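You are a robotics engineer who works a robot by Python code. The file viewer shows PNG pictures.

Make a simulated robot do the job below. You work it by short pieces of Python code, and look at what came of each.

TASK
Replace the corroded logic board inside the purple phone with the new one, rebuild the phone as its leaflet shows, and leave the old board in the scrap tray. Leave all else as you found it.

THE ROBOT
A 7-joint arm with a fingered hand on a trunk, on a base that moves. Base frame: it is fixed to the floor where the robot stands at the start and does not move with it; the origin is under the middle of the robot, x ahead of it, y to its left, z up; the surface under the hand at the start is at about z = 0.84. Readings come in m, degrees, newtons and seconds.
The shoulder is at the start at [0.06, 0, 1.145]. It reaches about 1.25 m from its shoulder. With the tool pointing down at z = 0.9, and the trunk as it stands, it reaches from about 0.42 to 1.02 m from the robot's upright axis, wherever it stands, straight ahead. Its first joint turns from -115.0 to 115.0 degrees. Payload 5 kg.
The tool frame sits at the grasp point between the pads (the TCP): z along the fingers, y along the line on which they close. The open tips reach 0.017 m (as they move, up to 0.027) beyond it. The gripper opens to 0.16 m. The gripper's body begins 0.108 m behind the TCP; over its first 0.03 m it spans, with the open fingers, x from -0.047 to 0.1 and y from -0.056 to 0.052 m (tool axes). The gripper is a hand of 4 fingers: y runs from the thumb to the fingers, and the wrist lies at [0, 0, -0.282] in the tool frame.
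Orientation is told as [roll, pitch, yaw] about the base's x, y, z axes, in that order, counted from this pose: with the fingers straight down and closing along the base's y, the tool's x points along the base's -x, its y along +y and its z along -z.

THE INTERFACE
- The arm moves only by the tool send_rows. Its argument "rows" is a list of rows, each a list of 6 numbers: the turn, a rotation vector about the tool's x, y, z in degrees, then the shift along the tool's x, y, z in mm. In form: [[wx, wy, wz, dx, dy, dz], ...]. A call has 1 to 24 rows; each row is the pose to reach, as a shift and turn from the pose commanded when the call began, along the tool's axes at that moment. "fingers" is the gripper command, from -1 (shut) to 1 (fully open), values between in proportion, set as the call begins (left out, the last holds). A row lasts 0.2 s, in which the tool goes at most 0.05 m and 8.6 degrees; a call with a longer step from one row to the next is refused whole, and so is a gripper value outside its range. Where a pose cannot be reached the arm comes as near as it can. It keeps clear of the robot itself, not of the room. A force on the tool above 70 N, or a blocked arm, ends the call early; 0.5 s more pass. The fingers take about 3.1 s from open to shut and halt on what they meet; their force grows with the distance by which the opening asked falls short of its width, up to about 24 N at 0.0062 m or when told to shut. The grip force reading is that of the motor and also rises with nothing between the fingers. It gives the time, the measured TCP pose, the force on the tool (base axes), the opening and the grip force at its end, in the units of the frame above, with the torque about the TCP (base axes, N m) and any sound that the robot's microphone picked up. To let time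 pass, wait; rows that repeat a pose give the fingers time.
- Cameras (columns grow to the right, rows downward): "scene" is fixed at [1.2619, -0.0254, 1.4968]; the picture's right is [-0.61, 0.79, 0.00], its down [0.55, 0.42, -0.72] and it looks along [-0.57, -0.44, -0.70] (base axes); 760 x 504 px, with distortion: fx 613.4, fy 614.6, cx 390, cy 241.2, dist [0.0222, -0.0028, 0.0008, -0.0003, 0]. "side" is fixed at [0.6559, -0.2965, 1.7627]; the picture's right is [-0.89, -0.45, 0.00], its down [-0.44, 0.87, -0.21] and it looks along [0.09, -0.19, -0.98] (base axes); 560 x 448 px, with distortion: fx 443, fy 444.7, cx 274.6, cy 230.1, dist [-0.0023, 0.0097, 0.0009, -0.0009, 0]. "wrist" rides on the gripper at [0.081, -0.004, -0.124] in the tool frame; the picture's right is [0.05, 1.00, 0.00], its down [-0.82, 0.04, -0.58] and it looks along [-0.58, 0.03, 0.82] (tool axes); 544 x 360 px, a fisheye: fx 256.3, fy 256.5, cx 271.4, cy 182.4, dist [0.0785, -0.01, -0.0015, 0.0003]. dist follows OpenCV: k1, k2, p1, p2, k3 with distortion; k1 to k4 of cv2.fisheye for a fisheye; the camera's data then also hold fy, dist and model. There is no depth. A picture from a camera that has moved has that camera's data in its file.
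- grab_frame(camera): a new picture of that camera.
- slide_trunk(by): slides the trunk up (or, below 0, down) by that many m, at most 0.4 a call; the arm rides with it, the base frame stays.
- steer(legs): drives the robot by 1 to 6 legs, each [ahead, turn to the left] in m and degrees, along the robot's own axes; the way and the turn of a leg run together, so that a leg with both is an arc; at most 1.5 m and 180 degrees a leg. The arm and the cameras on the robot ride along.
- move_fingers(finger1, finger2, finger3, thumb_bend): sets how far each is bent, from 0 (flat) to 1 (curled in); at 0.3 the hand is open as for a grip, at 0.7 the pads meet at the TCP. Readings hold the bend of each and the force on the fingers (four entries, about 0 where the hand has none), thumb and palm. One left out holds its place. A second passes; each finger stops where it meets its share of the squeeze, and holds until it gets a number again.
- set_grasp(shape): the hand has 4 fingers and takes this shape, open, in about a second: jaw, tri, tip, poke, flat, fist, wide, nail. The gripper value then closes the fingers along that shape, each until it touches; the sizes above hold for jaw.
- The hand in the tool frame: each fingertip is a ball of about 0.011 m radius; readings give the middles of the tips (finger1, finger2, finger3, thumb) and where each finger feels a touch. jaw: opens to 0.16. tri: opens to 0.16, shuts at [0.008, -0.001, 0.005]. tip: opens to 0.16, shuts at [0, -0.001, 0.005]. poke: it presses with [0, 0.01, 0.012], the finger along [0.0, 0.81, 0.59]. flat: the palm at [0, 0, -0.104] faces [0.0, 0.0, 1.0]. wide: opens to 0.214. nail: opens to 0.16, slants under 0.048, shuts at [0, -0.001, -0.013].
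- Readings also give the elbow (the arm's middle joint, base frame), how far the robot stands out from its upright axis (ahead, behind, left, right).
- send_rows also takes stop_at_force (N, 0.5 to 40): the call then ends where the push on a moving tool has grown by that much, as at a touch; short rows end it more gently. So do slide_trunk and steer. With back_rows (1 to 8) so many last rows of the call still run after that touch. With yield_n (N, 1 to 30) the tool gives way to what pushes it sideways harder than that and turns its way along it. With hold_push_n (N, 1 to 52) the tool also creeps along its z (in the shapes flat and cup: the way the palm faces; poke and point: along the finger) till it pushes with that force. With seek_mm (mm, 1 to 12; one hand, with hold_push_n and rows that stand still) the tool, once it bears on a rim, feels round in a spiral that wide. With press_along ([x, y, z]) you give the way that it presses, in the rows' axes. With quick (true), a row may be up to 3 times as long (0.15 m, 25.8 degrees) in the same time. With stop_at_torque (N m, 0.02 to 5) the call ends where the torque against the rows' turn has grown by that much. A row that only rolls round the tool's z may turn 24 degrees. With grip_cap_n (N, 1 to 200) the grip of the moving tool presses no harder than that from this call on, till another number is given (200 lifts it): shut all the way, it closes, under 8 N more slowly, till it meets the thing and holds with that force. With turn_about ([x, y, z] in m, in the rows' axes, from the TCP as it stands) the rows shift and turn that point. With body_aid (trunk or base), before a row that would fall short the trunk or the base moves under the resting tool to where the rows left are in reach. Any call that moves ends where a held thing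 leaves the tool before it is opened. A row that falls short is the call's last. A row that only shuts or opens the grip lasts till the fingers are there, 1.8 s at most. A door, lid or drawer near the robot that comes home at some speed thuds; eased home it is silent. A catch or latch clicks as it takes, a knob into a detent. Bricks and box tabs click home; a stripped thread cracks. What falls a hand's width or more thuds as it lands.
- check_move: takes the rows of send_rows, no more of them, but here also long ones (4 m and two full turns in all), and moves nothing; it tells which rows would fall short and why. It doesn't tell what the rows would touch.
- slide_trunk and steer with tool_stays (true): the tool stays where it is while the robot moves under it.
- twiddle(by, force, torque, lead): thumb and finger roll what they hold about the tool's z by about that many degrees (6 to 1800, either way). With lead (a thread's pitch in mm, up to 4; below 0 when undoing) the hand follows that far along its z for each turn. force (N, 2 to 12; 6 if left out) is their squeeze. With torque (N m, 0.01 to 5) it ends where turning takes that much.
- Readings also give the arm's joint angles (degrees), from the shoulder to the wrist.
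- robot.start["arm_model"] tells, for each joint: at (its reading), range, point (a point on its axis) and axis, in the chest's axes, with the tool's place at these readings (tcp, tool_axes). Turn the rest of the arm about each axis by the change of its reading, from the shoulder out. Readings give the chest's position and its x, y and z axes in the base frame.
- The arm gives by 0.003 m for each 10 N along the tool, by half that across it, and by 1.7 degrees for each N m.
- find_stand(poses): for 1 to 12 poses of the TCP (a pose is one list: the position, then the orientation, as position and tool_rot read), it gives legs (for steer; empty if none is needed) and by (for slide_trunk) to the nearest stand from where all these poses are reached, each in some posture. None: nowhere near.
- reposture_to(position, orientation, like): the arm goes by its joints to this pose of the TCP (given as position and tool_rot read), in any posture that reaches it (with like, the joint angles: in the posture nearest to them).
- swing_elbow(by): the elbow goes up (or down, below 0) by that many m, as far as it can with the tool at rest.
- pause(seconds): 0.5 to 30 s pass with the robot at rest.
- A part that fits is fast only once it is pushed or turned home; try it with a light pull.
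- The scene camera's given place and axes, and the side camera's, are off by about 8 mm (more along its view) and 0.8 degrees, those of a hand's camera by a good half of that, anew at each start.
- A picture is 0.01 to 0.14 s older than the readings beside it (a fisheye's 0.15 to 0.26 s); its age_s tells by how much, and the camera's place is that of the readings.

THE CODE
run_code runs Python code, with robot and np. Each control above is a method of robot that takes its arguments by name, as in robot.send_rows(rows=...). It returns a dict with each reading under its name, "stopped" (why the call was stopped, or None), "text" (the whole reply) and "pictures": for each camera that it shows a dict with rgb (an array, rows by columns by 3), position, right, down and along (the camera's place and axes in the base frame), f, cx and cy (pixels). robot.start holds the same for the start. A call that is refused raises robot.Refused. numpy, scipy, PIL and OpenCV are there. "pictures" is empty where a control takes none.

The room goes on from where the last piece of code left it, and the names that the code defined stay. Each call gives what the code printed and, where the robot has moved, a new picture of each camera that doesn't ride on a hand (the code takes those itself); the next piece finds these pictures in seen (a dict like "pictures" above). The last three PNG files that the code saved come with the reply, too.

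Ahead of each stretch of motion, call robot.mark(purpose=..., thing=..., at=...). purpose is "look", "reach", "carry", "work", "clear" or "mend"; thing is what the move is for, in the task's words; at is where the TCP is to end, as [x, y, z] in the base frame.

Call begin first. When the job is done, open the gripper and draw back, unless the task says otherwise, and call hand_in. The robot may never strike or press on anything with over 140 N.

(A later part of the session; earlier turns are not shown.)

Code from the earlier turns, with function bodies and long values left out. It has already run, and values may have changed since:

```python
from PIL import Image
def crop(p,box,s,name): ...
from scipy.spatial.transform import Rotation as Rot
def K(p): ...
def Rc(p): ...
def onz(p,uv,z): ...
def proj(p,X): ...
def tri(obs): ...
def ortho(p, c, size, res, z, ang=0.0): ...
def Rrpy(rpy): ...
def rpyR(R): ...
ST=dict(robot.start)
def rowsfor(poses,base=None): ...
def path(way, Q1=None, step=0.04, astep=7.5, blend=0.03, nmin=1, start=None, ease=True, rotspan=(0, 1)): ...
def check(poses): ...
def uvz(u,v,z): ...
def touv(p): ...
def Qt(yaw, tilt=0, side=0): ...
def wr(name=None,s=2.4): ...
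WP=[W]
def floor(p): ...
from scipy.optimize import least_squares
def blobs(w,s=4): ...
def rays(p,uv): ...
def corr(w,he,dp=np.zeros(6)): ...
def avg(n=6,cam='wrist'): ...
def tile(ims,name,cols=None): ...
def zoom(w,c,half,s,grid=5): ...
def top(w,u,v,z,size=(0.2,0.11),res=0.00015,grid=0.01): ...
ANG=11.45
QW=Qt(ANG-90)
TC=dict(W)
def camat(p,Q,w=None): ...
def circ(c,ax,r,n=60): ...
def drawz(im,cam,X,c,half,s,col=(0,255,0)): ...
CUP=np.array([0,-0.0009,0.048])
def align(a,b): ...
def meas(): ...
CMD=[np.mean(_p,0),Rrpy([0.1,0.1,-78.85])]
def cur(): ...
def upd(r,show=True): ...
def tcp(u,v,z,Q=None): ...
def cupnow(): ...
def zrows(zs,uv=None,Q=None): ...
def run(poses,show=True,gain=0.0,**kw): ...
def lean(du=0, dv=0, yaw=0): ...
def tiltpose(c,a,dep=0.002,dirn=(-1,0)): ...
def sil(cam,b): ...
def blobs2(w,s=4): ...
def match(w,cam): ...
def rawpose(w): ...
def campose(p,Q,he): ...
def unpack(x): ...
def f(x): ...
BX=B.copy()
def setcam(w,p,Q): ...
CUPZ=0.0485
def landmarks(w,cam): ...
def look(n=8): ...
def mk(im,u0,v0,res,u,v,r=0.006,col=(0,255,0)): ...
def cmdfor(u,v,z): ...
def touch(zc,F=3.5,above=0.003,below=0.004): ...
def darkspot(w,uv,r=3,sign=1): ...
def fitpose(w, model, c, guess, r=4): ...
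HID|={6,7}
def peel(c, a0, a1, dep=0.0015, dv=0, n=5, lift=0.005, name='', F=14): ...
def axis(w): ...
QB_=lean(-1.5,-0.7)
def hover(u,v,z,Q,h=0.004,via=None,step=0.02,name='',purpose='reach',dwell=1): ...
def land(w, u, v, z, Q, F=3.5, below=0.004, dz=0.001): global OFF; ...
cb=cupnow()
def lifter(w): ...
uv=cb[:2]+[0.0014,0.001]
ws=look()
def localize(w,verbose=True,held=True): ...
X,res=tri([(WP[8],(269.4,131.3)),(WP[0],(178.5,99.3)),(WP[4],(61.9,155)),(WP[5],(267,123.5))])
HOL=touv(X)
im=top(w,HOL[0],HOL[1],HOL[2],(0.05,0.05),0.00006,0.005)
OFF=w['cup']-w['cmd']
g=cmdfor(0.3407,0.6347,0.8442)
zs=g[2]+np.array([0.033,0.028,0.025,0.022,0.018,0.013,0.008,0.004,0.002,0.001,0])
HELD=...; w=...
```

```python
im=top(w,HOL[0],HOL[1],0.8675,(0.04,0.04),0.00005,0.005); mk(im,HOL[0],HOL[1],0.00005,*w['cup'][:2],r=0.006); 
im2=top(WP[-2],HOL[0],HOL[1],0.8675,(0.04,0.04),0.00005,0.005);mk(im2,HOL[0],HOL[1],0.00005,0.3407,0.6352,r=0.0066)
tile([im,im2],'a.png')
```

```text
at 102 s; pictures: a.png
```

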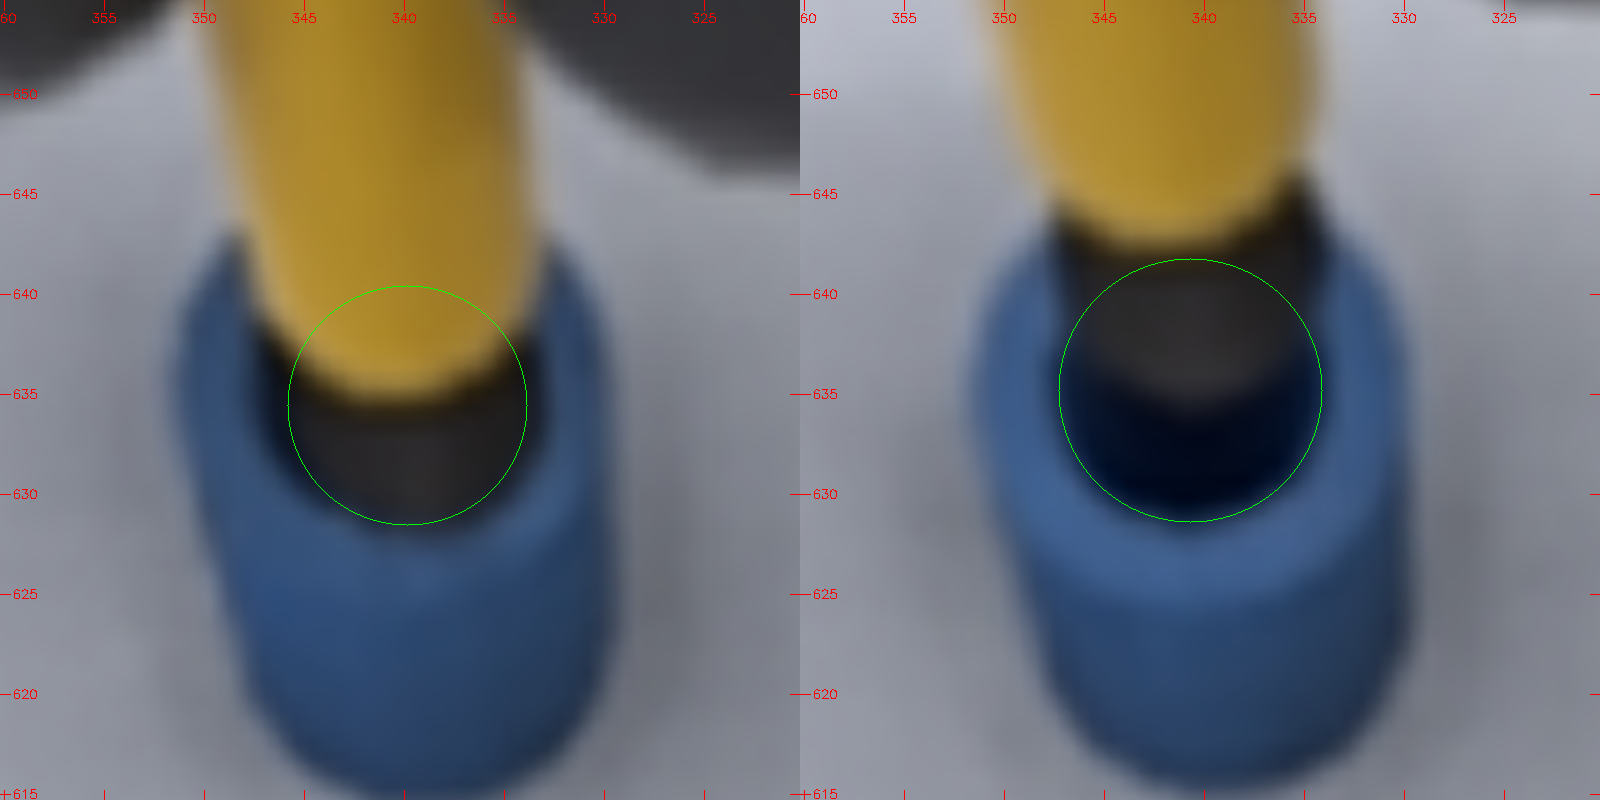

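```python
c=cupnow(); uv=c[:2]+[0.0014,0.0015]; zb=c[2]-0.0225
robot.mark(purpose='carry',thing='suction lifter',at=list(tcp(*uv,zb,QB_)))
run([(tcp(c[0],c[1],c[2]+0.0015,QB_),QB_),(tcp(*uv,c[2]+0.0015,QB_),QB_)])
r=run(zrows(c[2]-np.array([0,0.002,0.005,0.009,0.013,0.017,0.020,0.0215,0.0225]),uv,QB_),stop_at_force=3); w=look(); print(ST['finger forces'])
if w['cup'][2]<0.849:
    c=cupnow(); LIFT=dict(c=c.copy(),Q=QB_,pic=w)
    robot.mark(purpose='clear',thing='suction lifter',at=list(tcp(c[0],c[1],0.895,QB_)))
    HELD=False
    run(zrows([c[2]]*3+[c[2]+d for d in (0.006,0.018,0.032,0.044,0.05)],Q=QB_),fingers=-0.65)
    wlf=look()
    upd(robot.set_grasp(shape='nail')); print(ST['fingertips'],ST['bend'])
    w=look(); tile([crop(wlf,(70,60,470,260),3,'a.png'),crop(w,(70,60,470,260),3,'a.png')],'a.png',1)
```

```text
t 102.6 cup [342.  636.6 868. ] rot [3.4, -2.1, -78.7] Fuv [-0.4 -0.2  0.1] T [-0.02, -0.03, 0.01] w 0.0083 stop None
   meas-cmd [-1.5 -1.8 -0.8]
t 104.6 cup [342.1 638.4 844.4] rot [3.6, -2.1, -78.8] Fuv [ 0.2  0.2 -0.5] T [0.02, -0.02, 0.0] w 0.0083 stop None
   meas-cmd [-1.6 -0.  -0.4]
  loc n=8+0 rms 0.77 cmd [343.9 638.6 844.8] vis-cmd [-2.18 -0.59  0.18] [ 0.18  0.4  -0.26] cup [341.6 639.7 844.5] L [267.9 144.8 271.5 195.2]
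[0.0, 15.4, 0.0, 0.0, 15.5, 0.0]
t 107.7 cup [341.6 638.  893. ] rot [3.6, -2.1, -78.8] Fuv [0.1 0.2 0.4] T [-0.02, -0.01, -0.01] w 0.029 stop None
   meas-cmd [-2.1 -0.4 -1.8]
  loc n=8+0 rms 0.53 cmd [343.9 638.6 894.8] vis-cmd [-1.89 -0.65 -1.55] [ 0.07  0.5  -0.31]
t 108.6 cup [341.2 637.5 893.4] rot [3.6, -2.1, -78.8] Fuv [ 0.2 -0.1  0.1] T [0.0, 0.0, -0.01] w 0.1599 stop None
[[0.0301, 0.1243, -0.0138], [0.0, 0.0889, 0.0075], [-0.0294, 0.1223, -0.0129], [0.0003, -0.089, 0.0061]] [0.02, 0.31, 0.02, 0.31]
  loc n=10+0 rms 0.60 cmd [343.9 638.6 894.8] vis-cmd [-1.79 -0.62 -0.41] [ 0.13  0.5  -0.3 ]
at 109 s; pictures: scene, side, a.png
```

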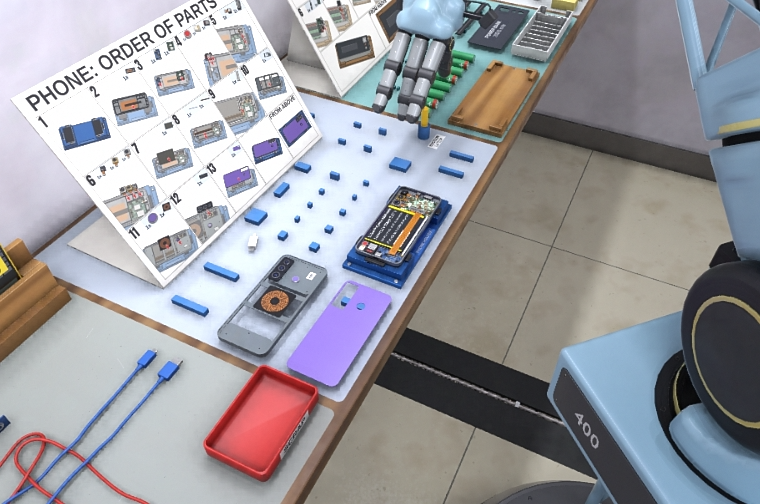

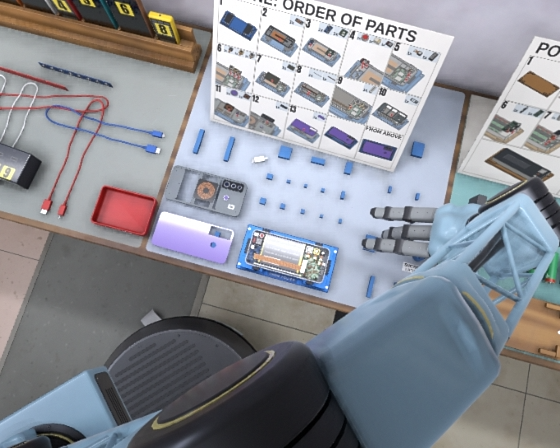

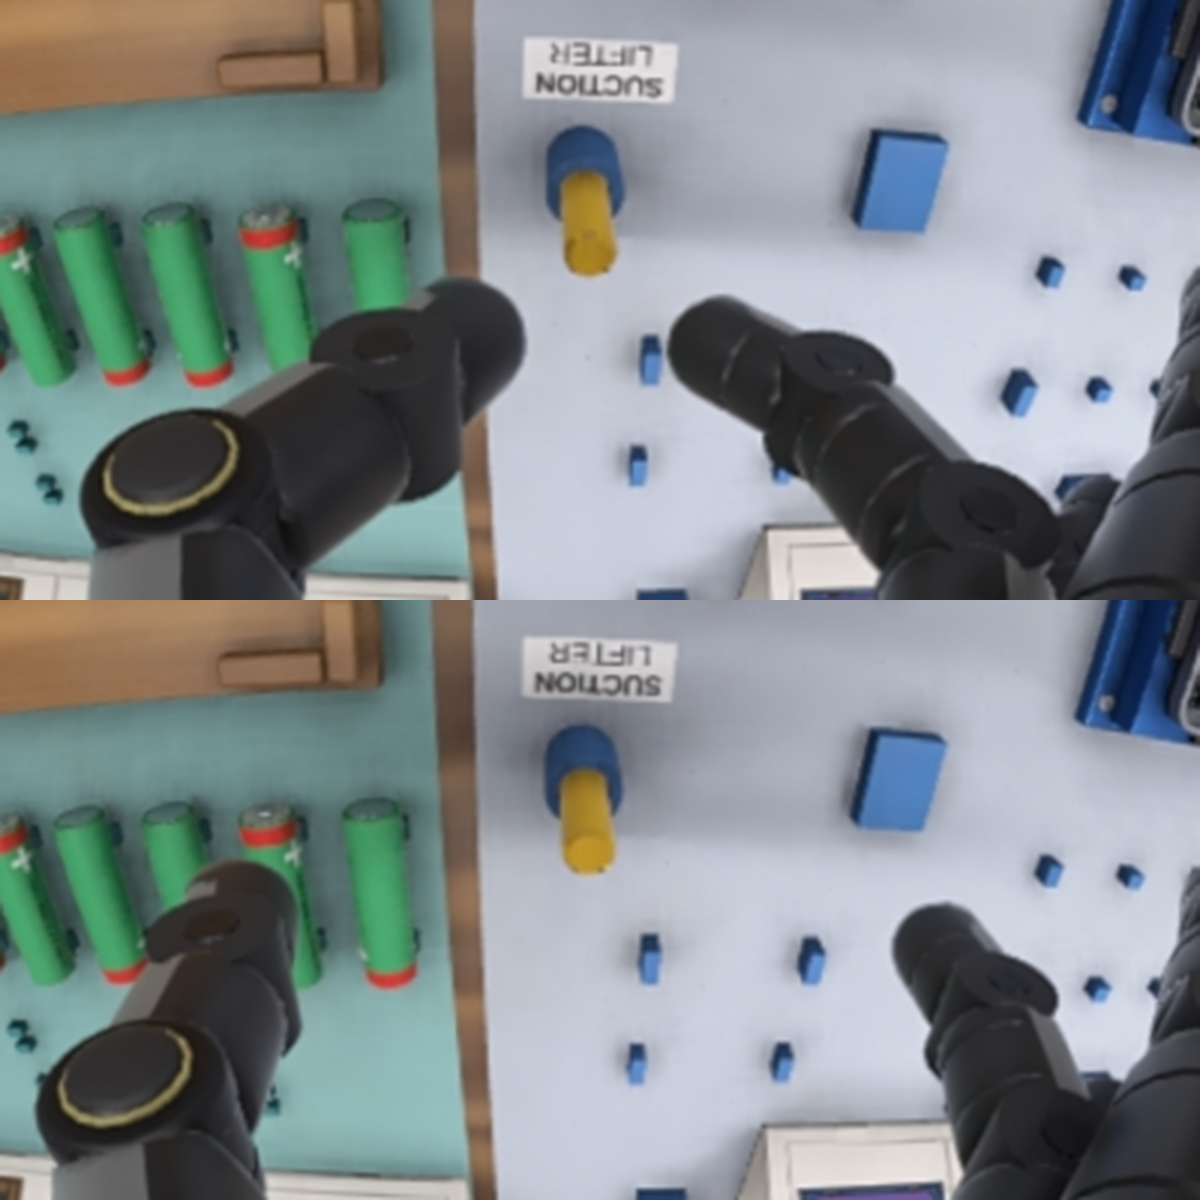

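```python
def tcpnow(): return touv(cur()[0])
# the commanded frame is turned a little against the true one: take that out for a level hand
QE=Rot.from_rotvec(np.radians([0.13,0.44,-0.29])).as_matrix()
QN=QE.T@QW
t=uvz(0.5675,0.575,0.905)
robot.mark(purpose='reach',thing='connector bracket of the phone',at=list(uvz(0.566,0.549,0.87)))
ps=path([uvz(0.40,0.62,0.945),t],QN,step=0.03); run(ps+ps[-1:]*2,fingers=-0.75,grip_cap_n=200)
print(ST['fingertips'],ST['bend'],ST['width']); wn=look(12)
crop(wn,(130,60,430,260),5,'a.png'); crop(avg(6,'scene'),(330,110,470,260),8,'b.png')
```

```text
t 112.1 cup [563.6 575.3 854.5] rot [0.3, -0.2, -78.7] Fuv [-0.2 -0.2 -0.1] T [0.01, -0.02, -0.06] w 0.0197 stop None
   >> mean force: [-0.08, -0.12, 0.16]
   meas-cmd [-3.2  0.2 -2.5]
[[0.0297, 0.1246, -0.0147], [0.0001, 0.0176, -0.0137], [-0.0299, 0.1227, -0.0128], [0.0004, -0.0233, -0.0134]] [0.01, 0.72, 0.03, 0.55] 0.0197
  loc n=8+0 rms 0.59 cmd [566.9 575.2 857. ] vis-cmd [-3.12  0.32 -2.06] [ 0.01  0.07 -0.45]
at 112 s; pictures: scene, side, a.png, b.png
```

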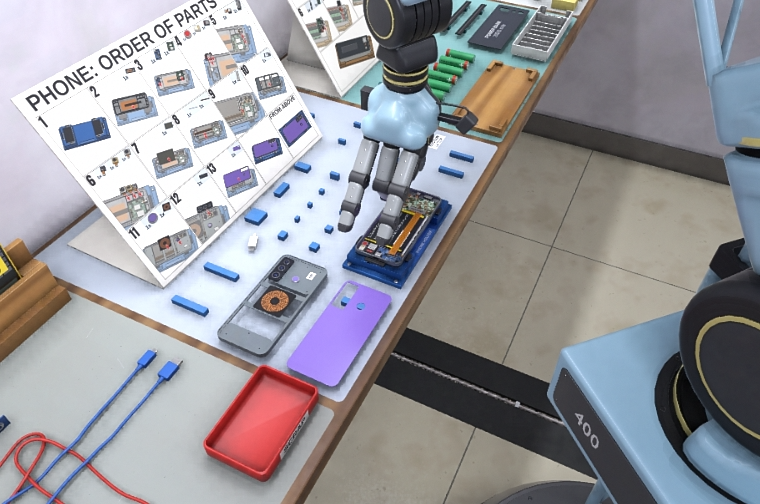

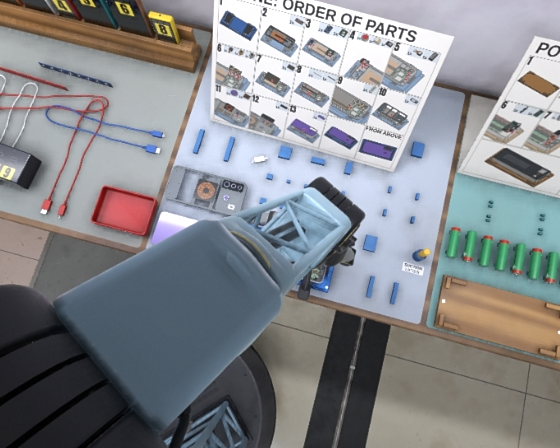

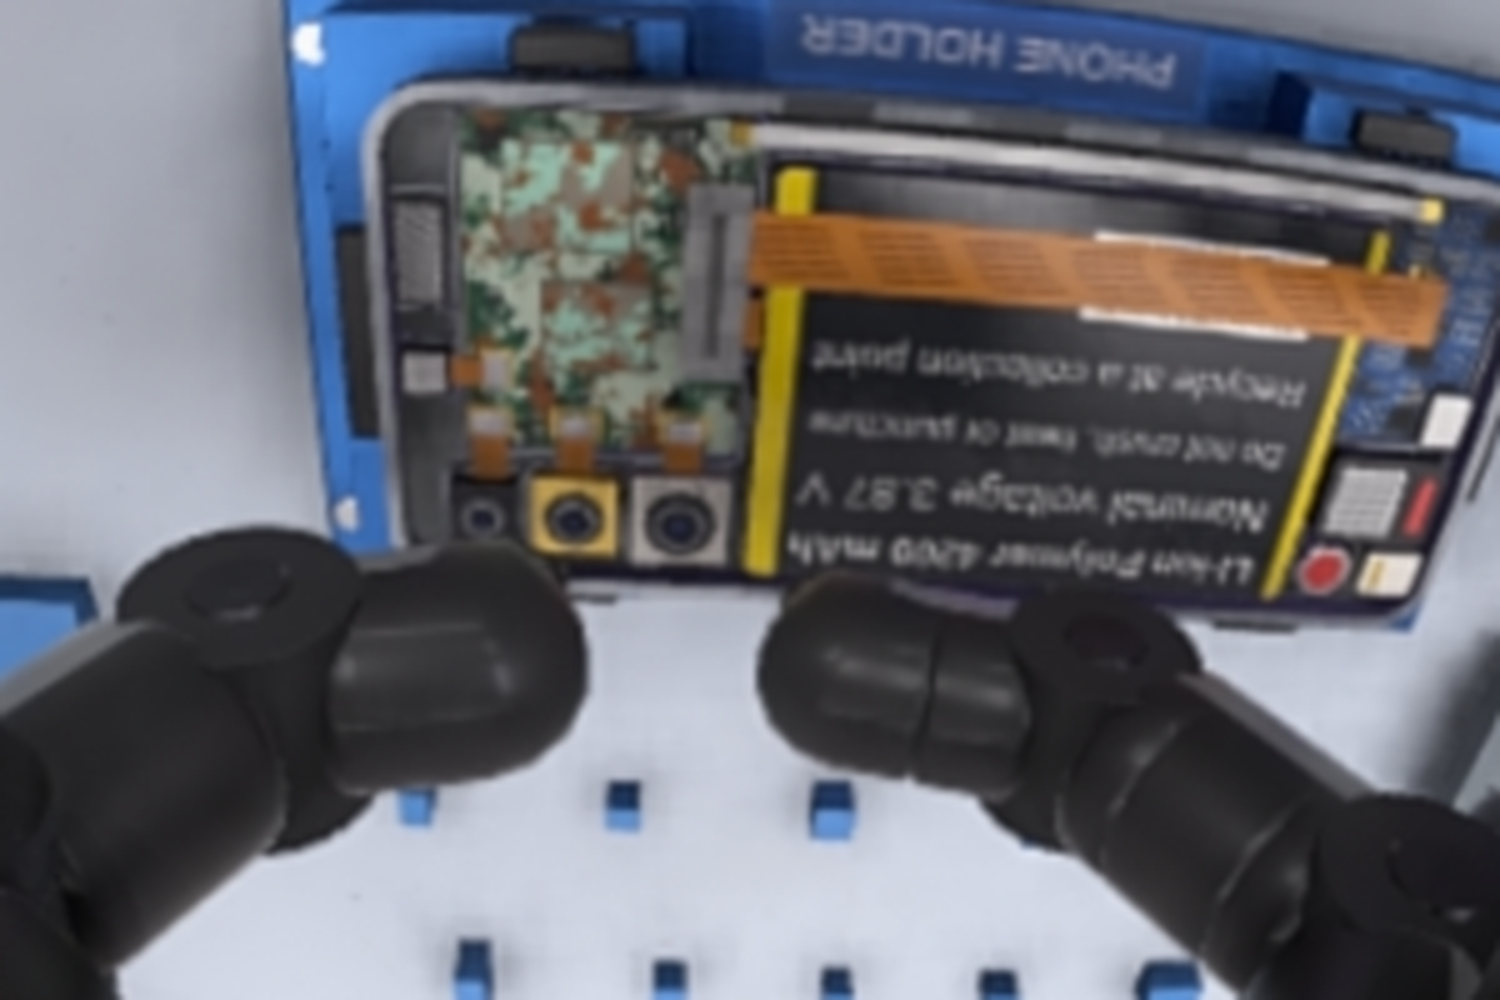

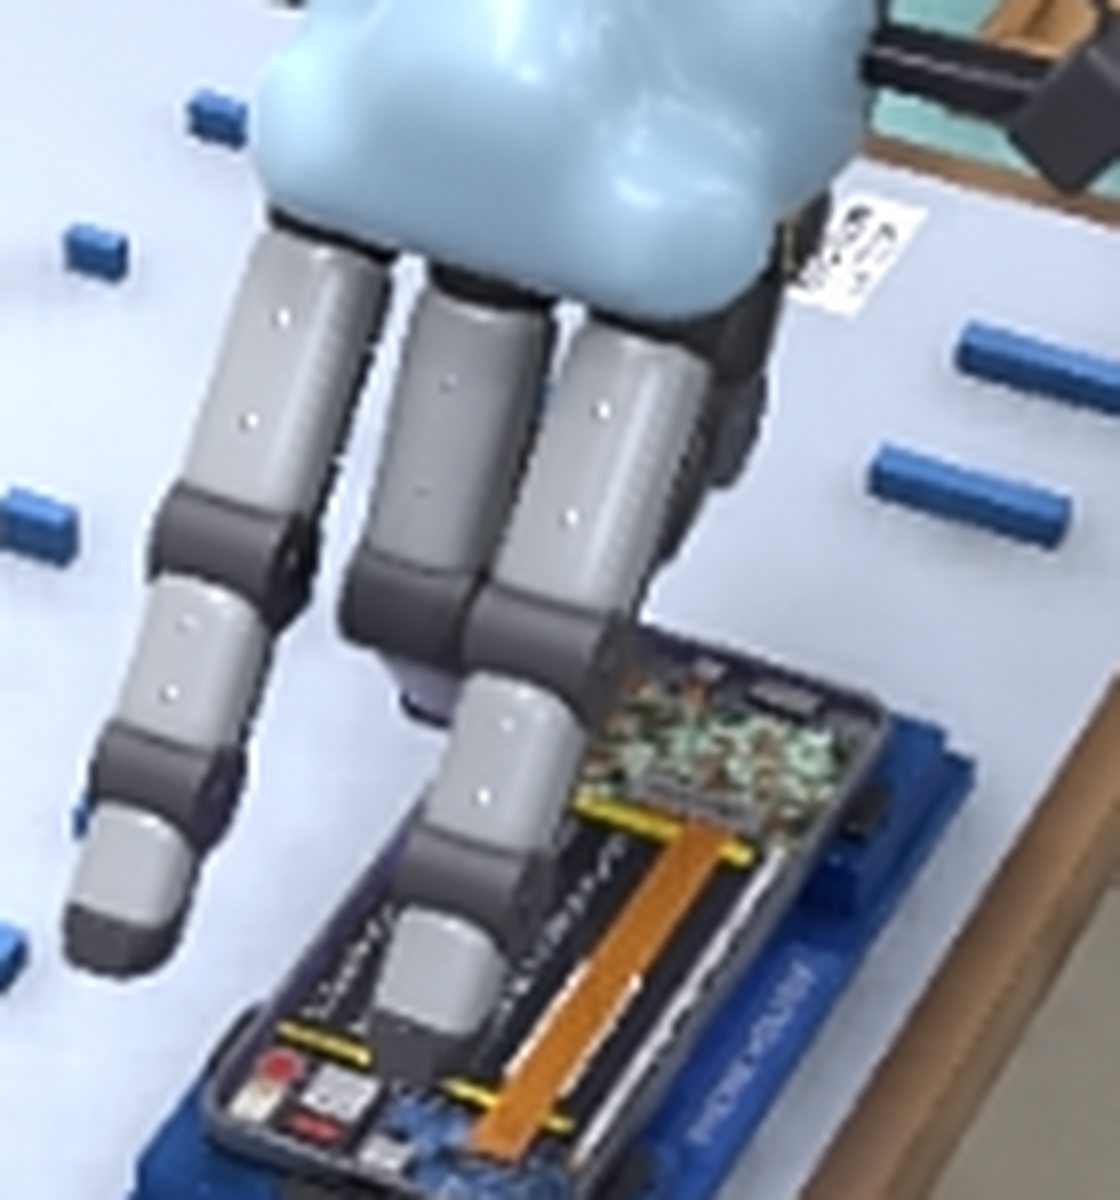

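```python
def gam(im,g=0.55): return (255*(np.asarray(im)/255.)**g).astype(np.uint8)
wn['rgb']=avg(40)['rgb']
im=zoom(wn,(264,185),55,13); Image.fromarray(gam(im)[300:1150]).save('a.png')
tile([gam(zoom(WP[5],(315,175),30,11)),gam(zoom(WP[5],(210,172),30,11)),gam(zoom(WP[4],(405,180),30,11)),gam(zoom(WP[4],(127,168),30,11))],'b.png',2)
tile([gam(zoom(WP[4],(468,158),30,11)),gam(zoom(seen['side'],(340,255),30,11))],'c.png',2)
```

```text
at 112 s; pictures: a.png, b.png, c.png
```

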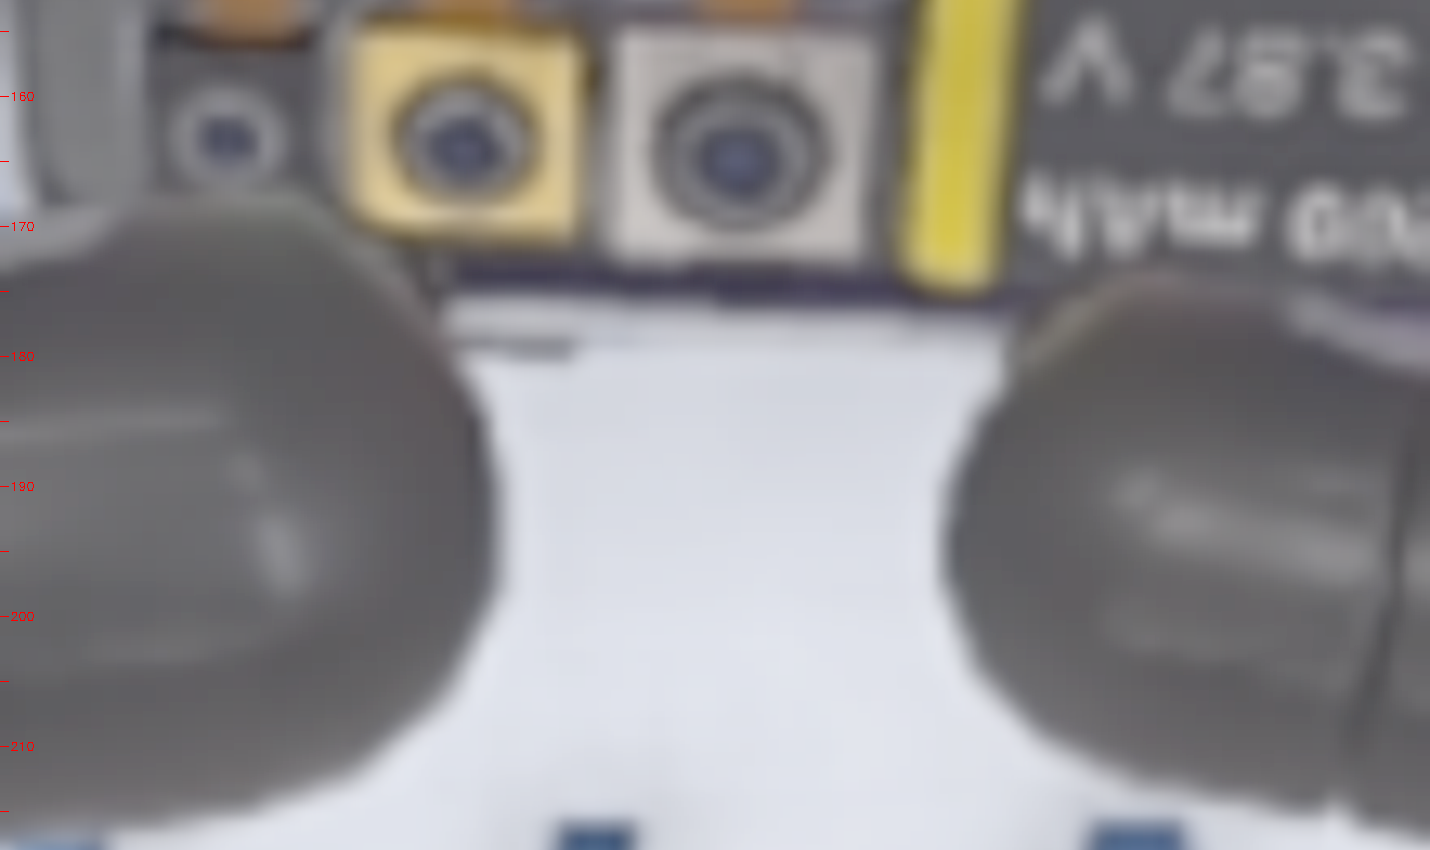

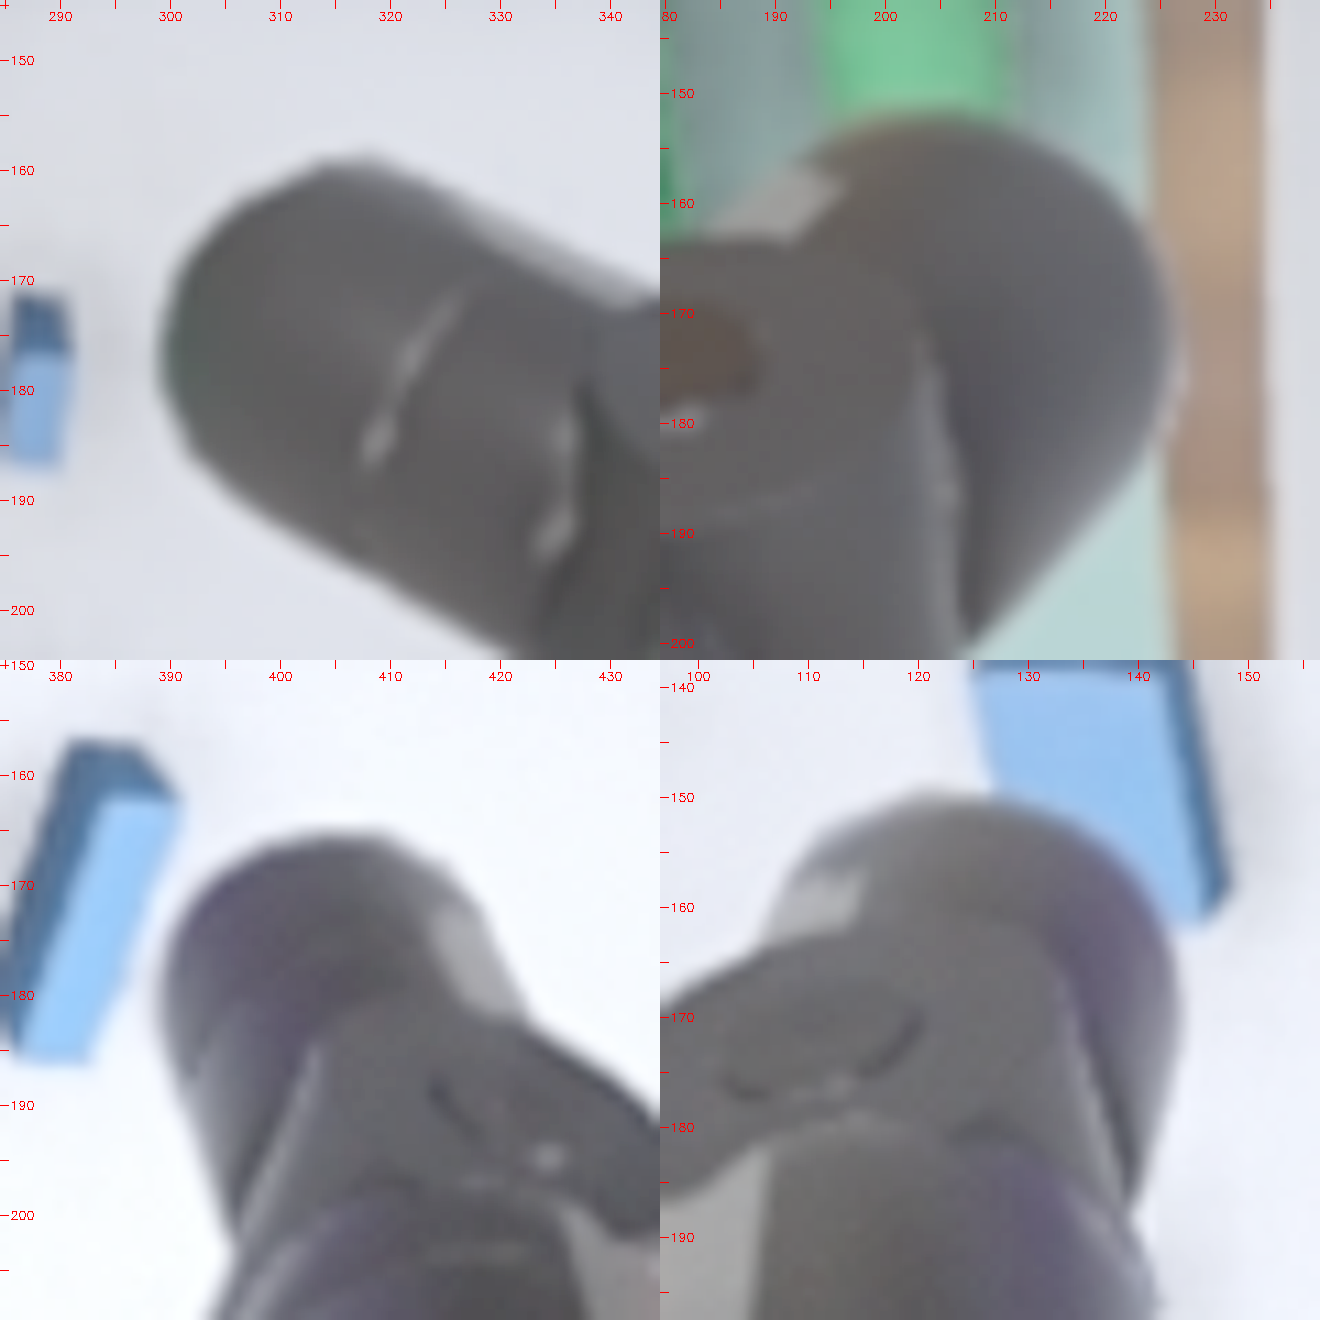

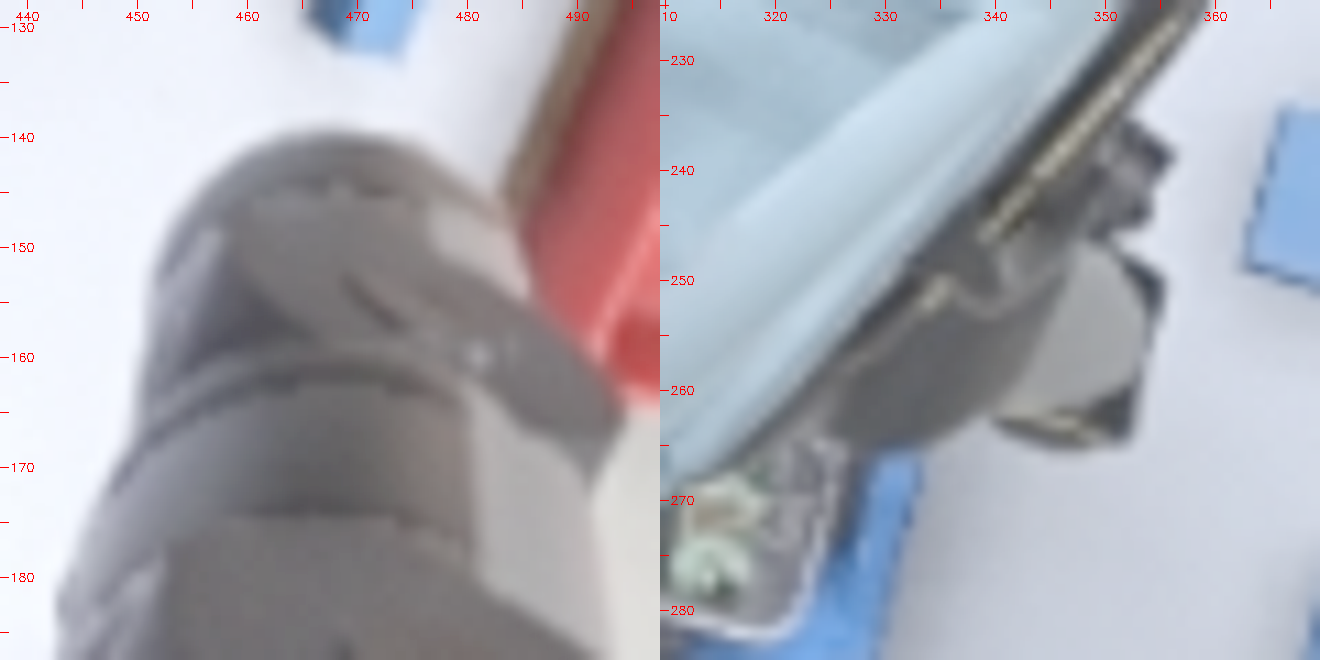

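```python
wn2=localize(wn); pv,Qv=wn['vis']
CMD[:]=[pv.copy(),Rot.from_rotvec(np.radians([0.1,0.25,-0.36])).as_matrix()@cur()[1]]
QV=Qt(ANG-180); CUP0=CUP.copy(); CUP=np.zeros(3)   # from here the reported point is the TCP
def fv(w_): return w_/0.08-1
t=uvz(0.566,0.552,0.888)
robot.mark(purpose='reach',thing='connector bracket of the phone',at=list(uvz(0.566,0.549,0.87)))
ps=path([uvz(0.566,0.553,0.903),t],QV,step=0.02,astep=8.5,rotspan=(0,0.75)); print(len(ps)); run(ps+ps[-1:],fingers=fv(0.033))
print(ST['fingertips'],ST['bend'],ST['width'],ST['joint angles']); wv=look(16)
crop(wv,(0,0,544,360),2.6,'a.png'); crop(avg(6,'scene'),(330,130,470,270),8,'b.png')
Image.fromarray(top(wv,0.56,0.56,0.870,(0.10,0.09),0.00008,0.005)).save('c.png')
```

```text
loc n=8+0 rms 0.57 cmd [566.9 575.2 857. ] vis-cmd [-3.13  0.31 -2.06] [ 0.01  0.07 -0.45]
23
t 117.1 cup [567.2 552.7 887. ] rot [0.3, 0.0, -168.5] Fuv [-0.3 -0.1 -0.5] T [0.01, 0.02, -0.01] w 0.0301 stop None
   meas-cmd [ 1.2  0.7 -1. ]
[[0.0297, 0.1246, -0.0147], [0.0005, 0.0265, -0.0123], [-0.0299, 0.1227, -0.0128], [-0.0002, -0.0291, -0.0144]] [0.01, 0.67, 0.02, 0.52] 0.0301 [66.8, 29.3, -15.2, 124.6, 16.4, 27.5, -48.8]
  loc n=9+0 rms 0.79 cmd [566. 552. 888.] vis-cmd [ 1.38 -0.07 -0.23] [-0.35 -0.05  0.11]
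at 117 s; pictures: scene, side, a.png, b.png, c.png
```

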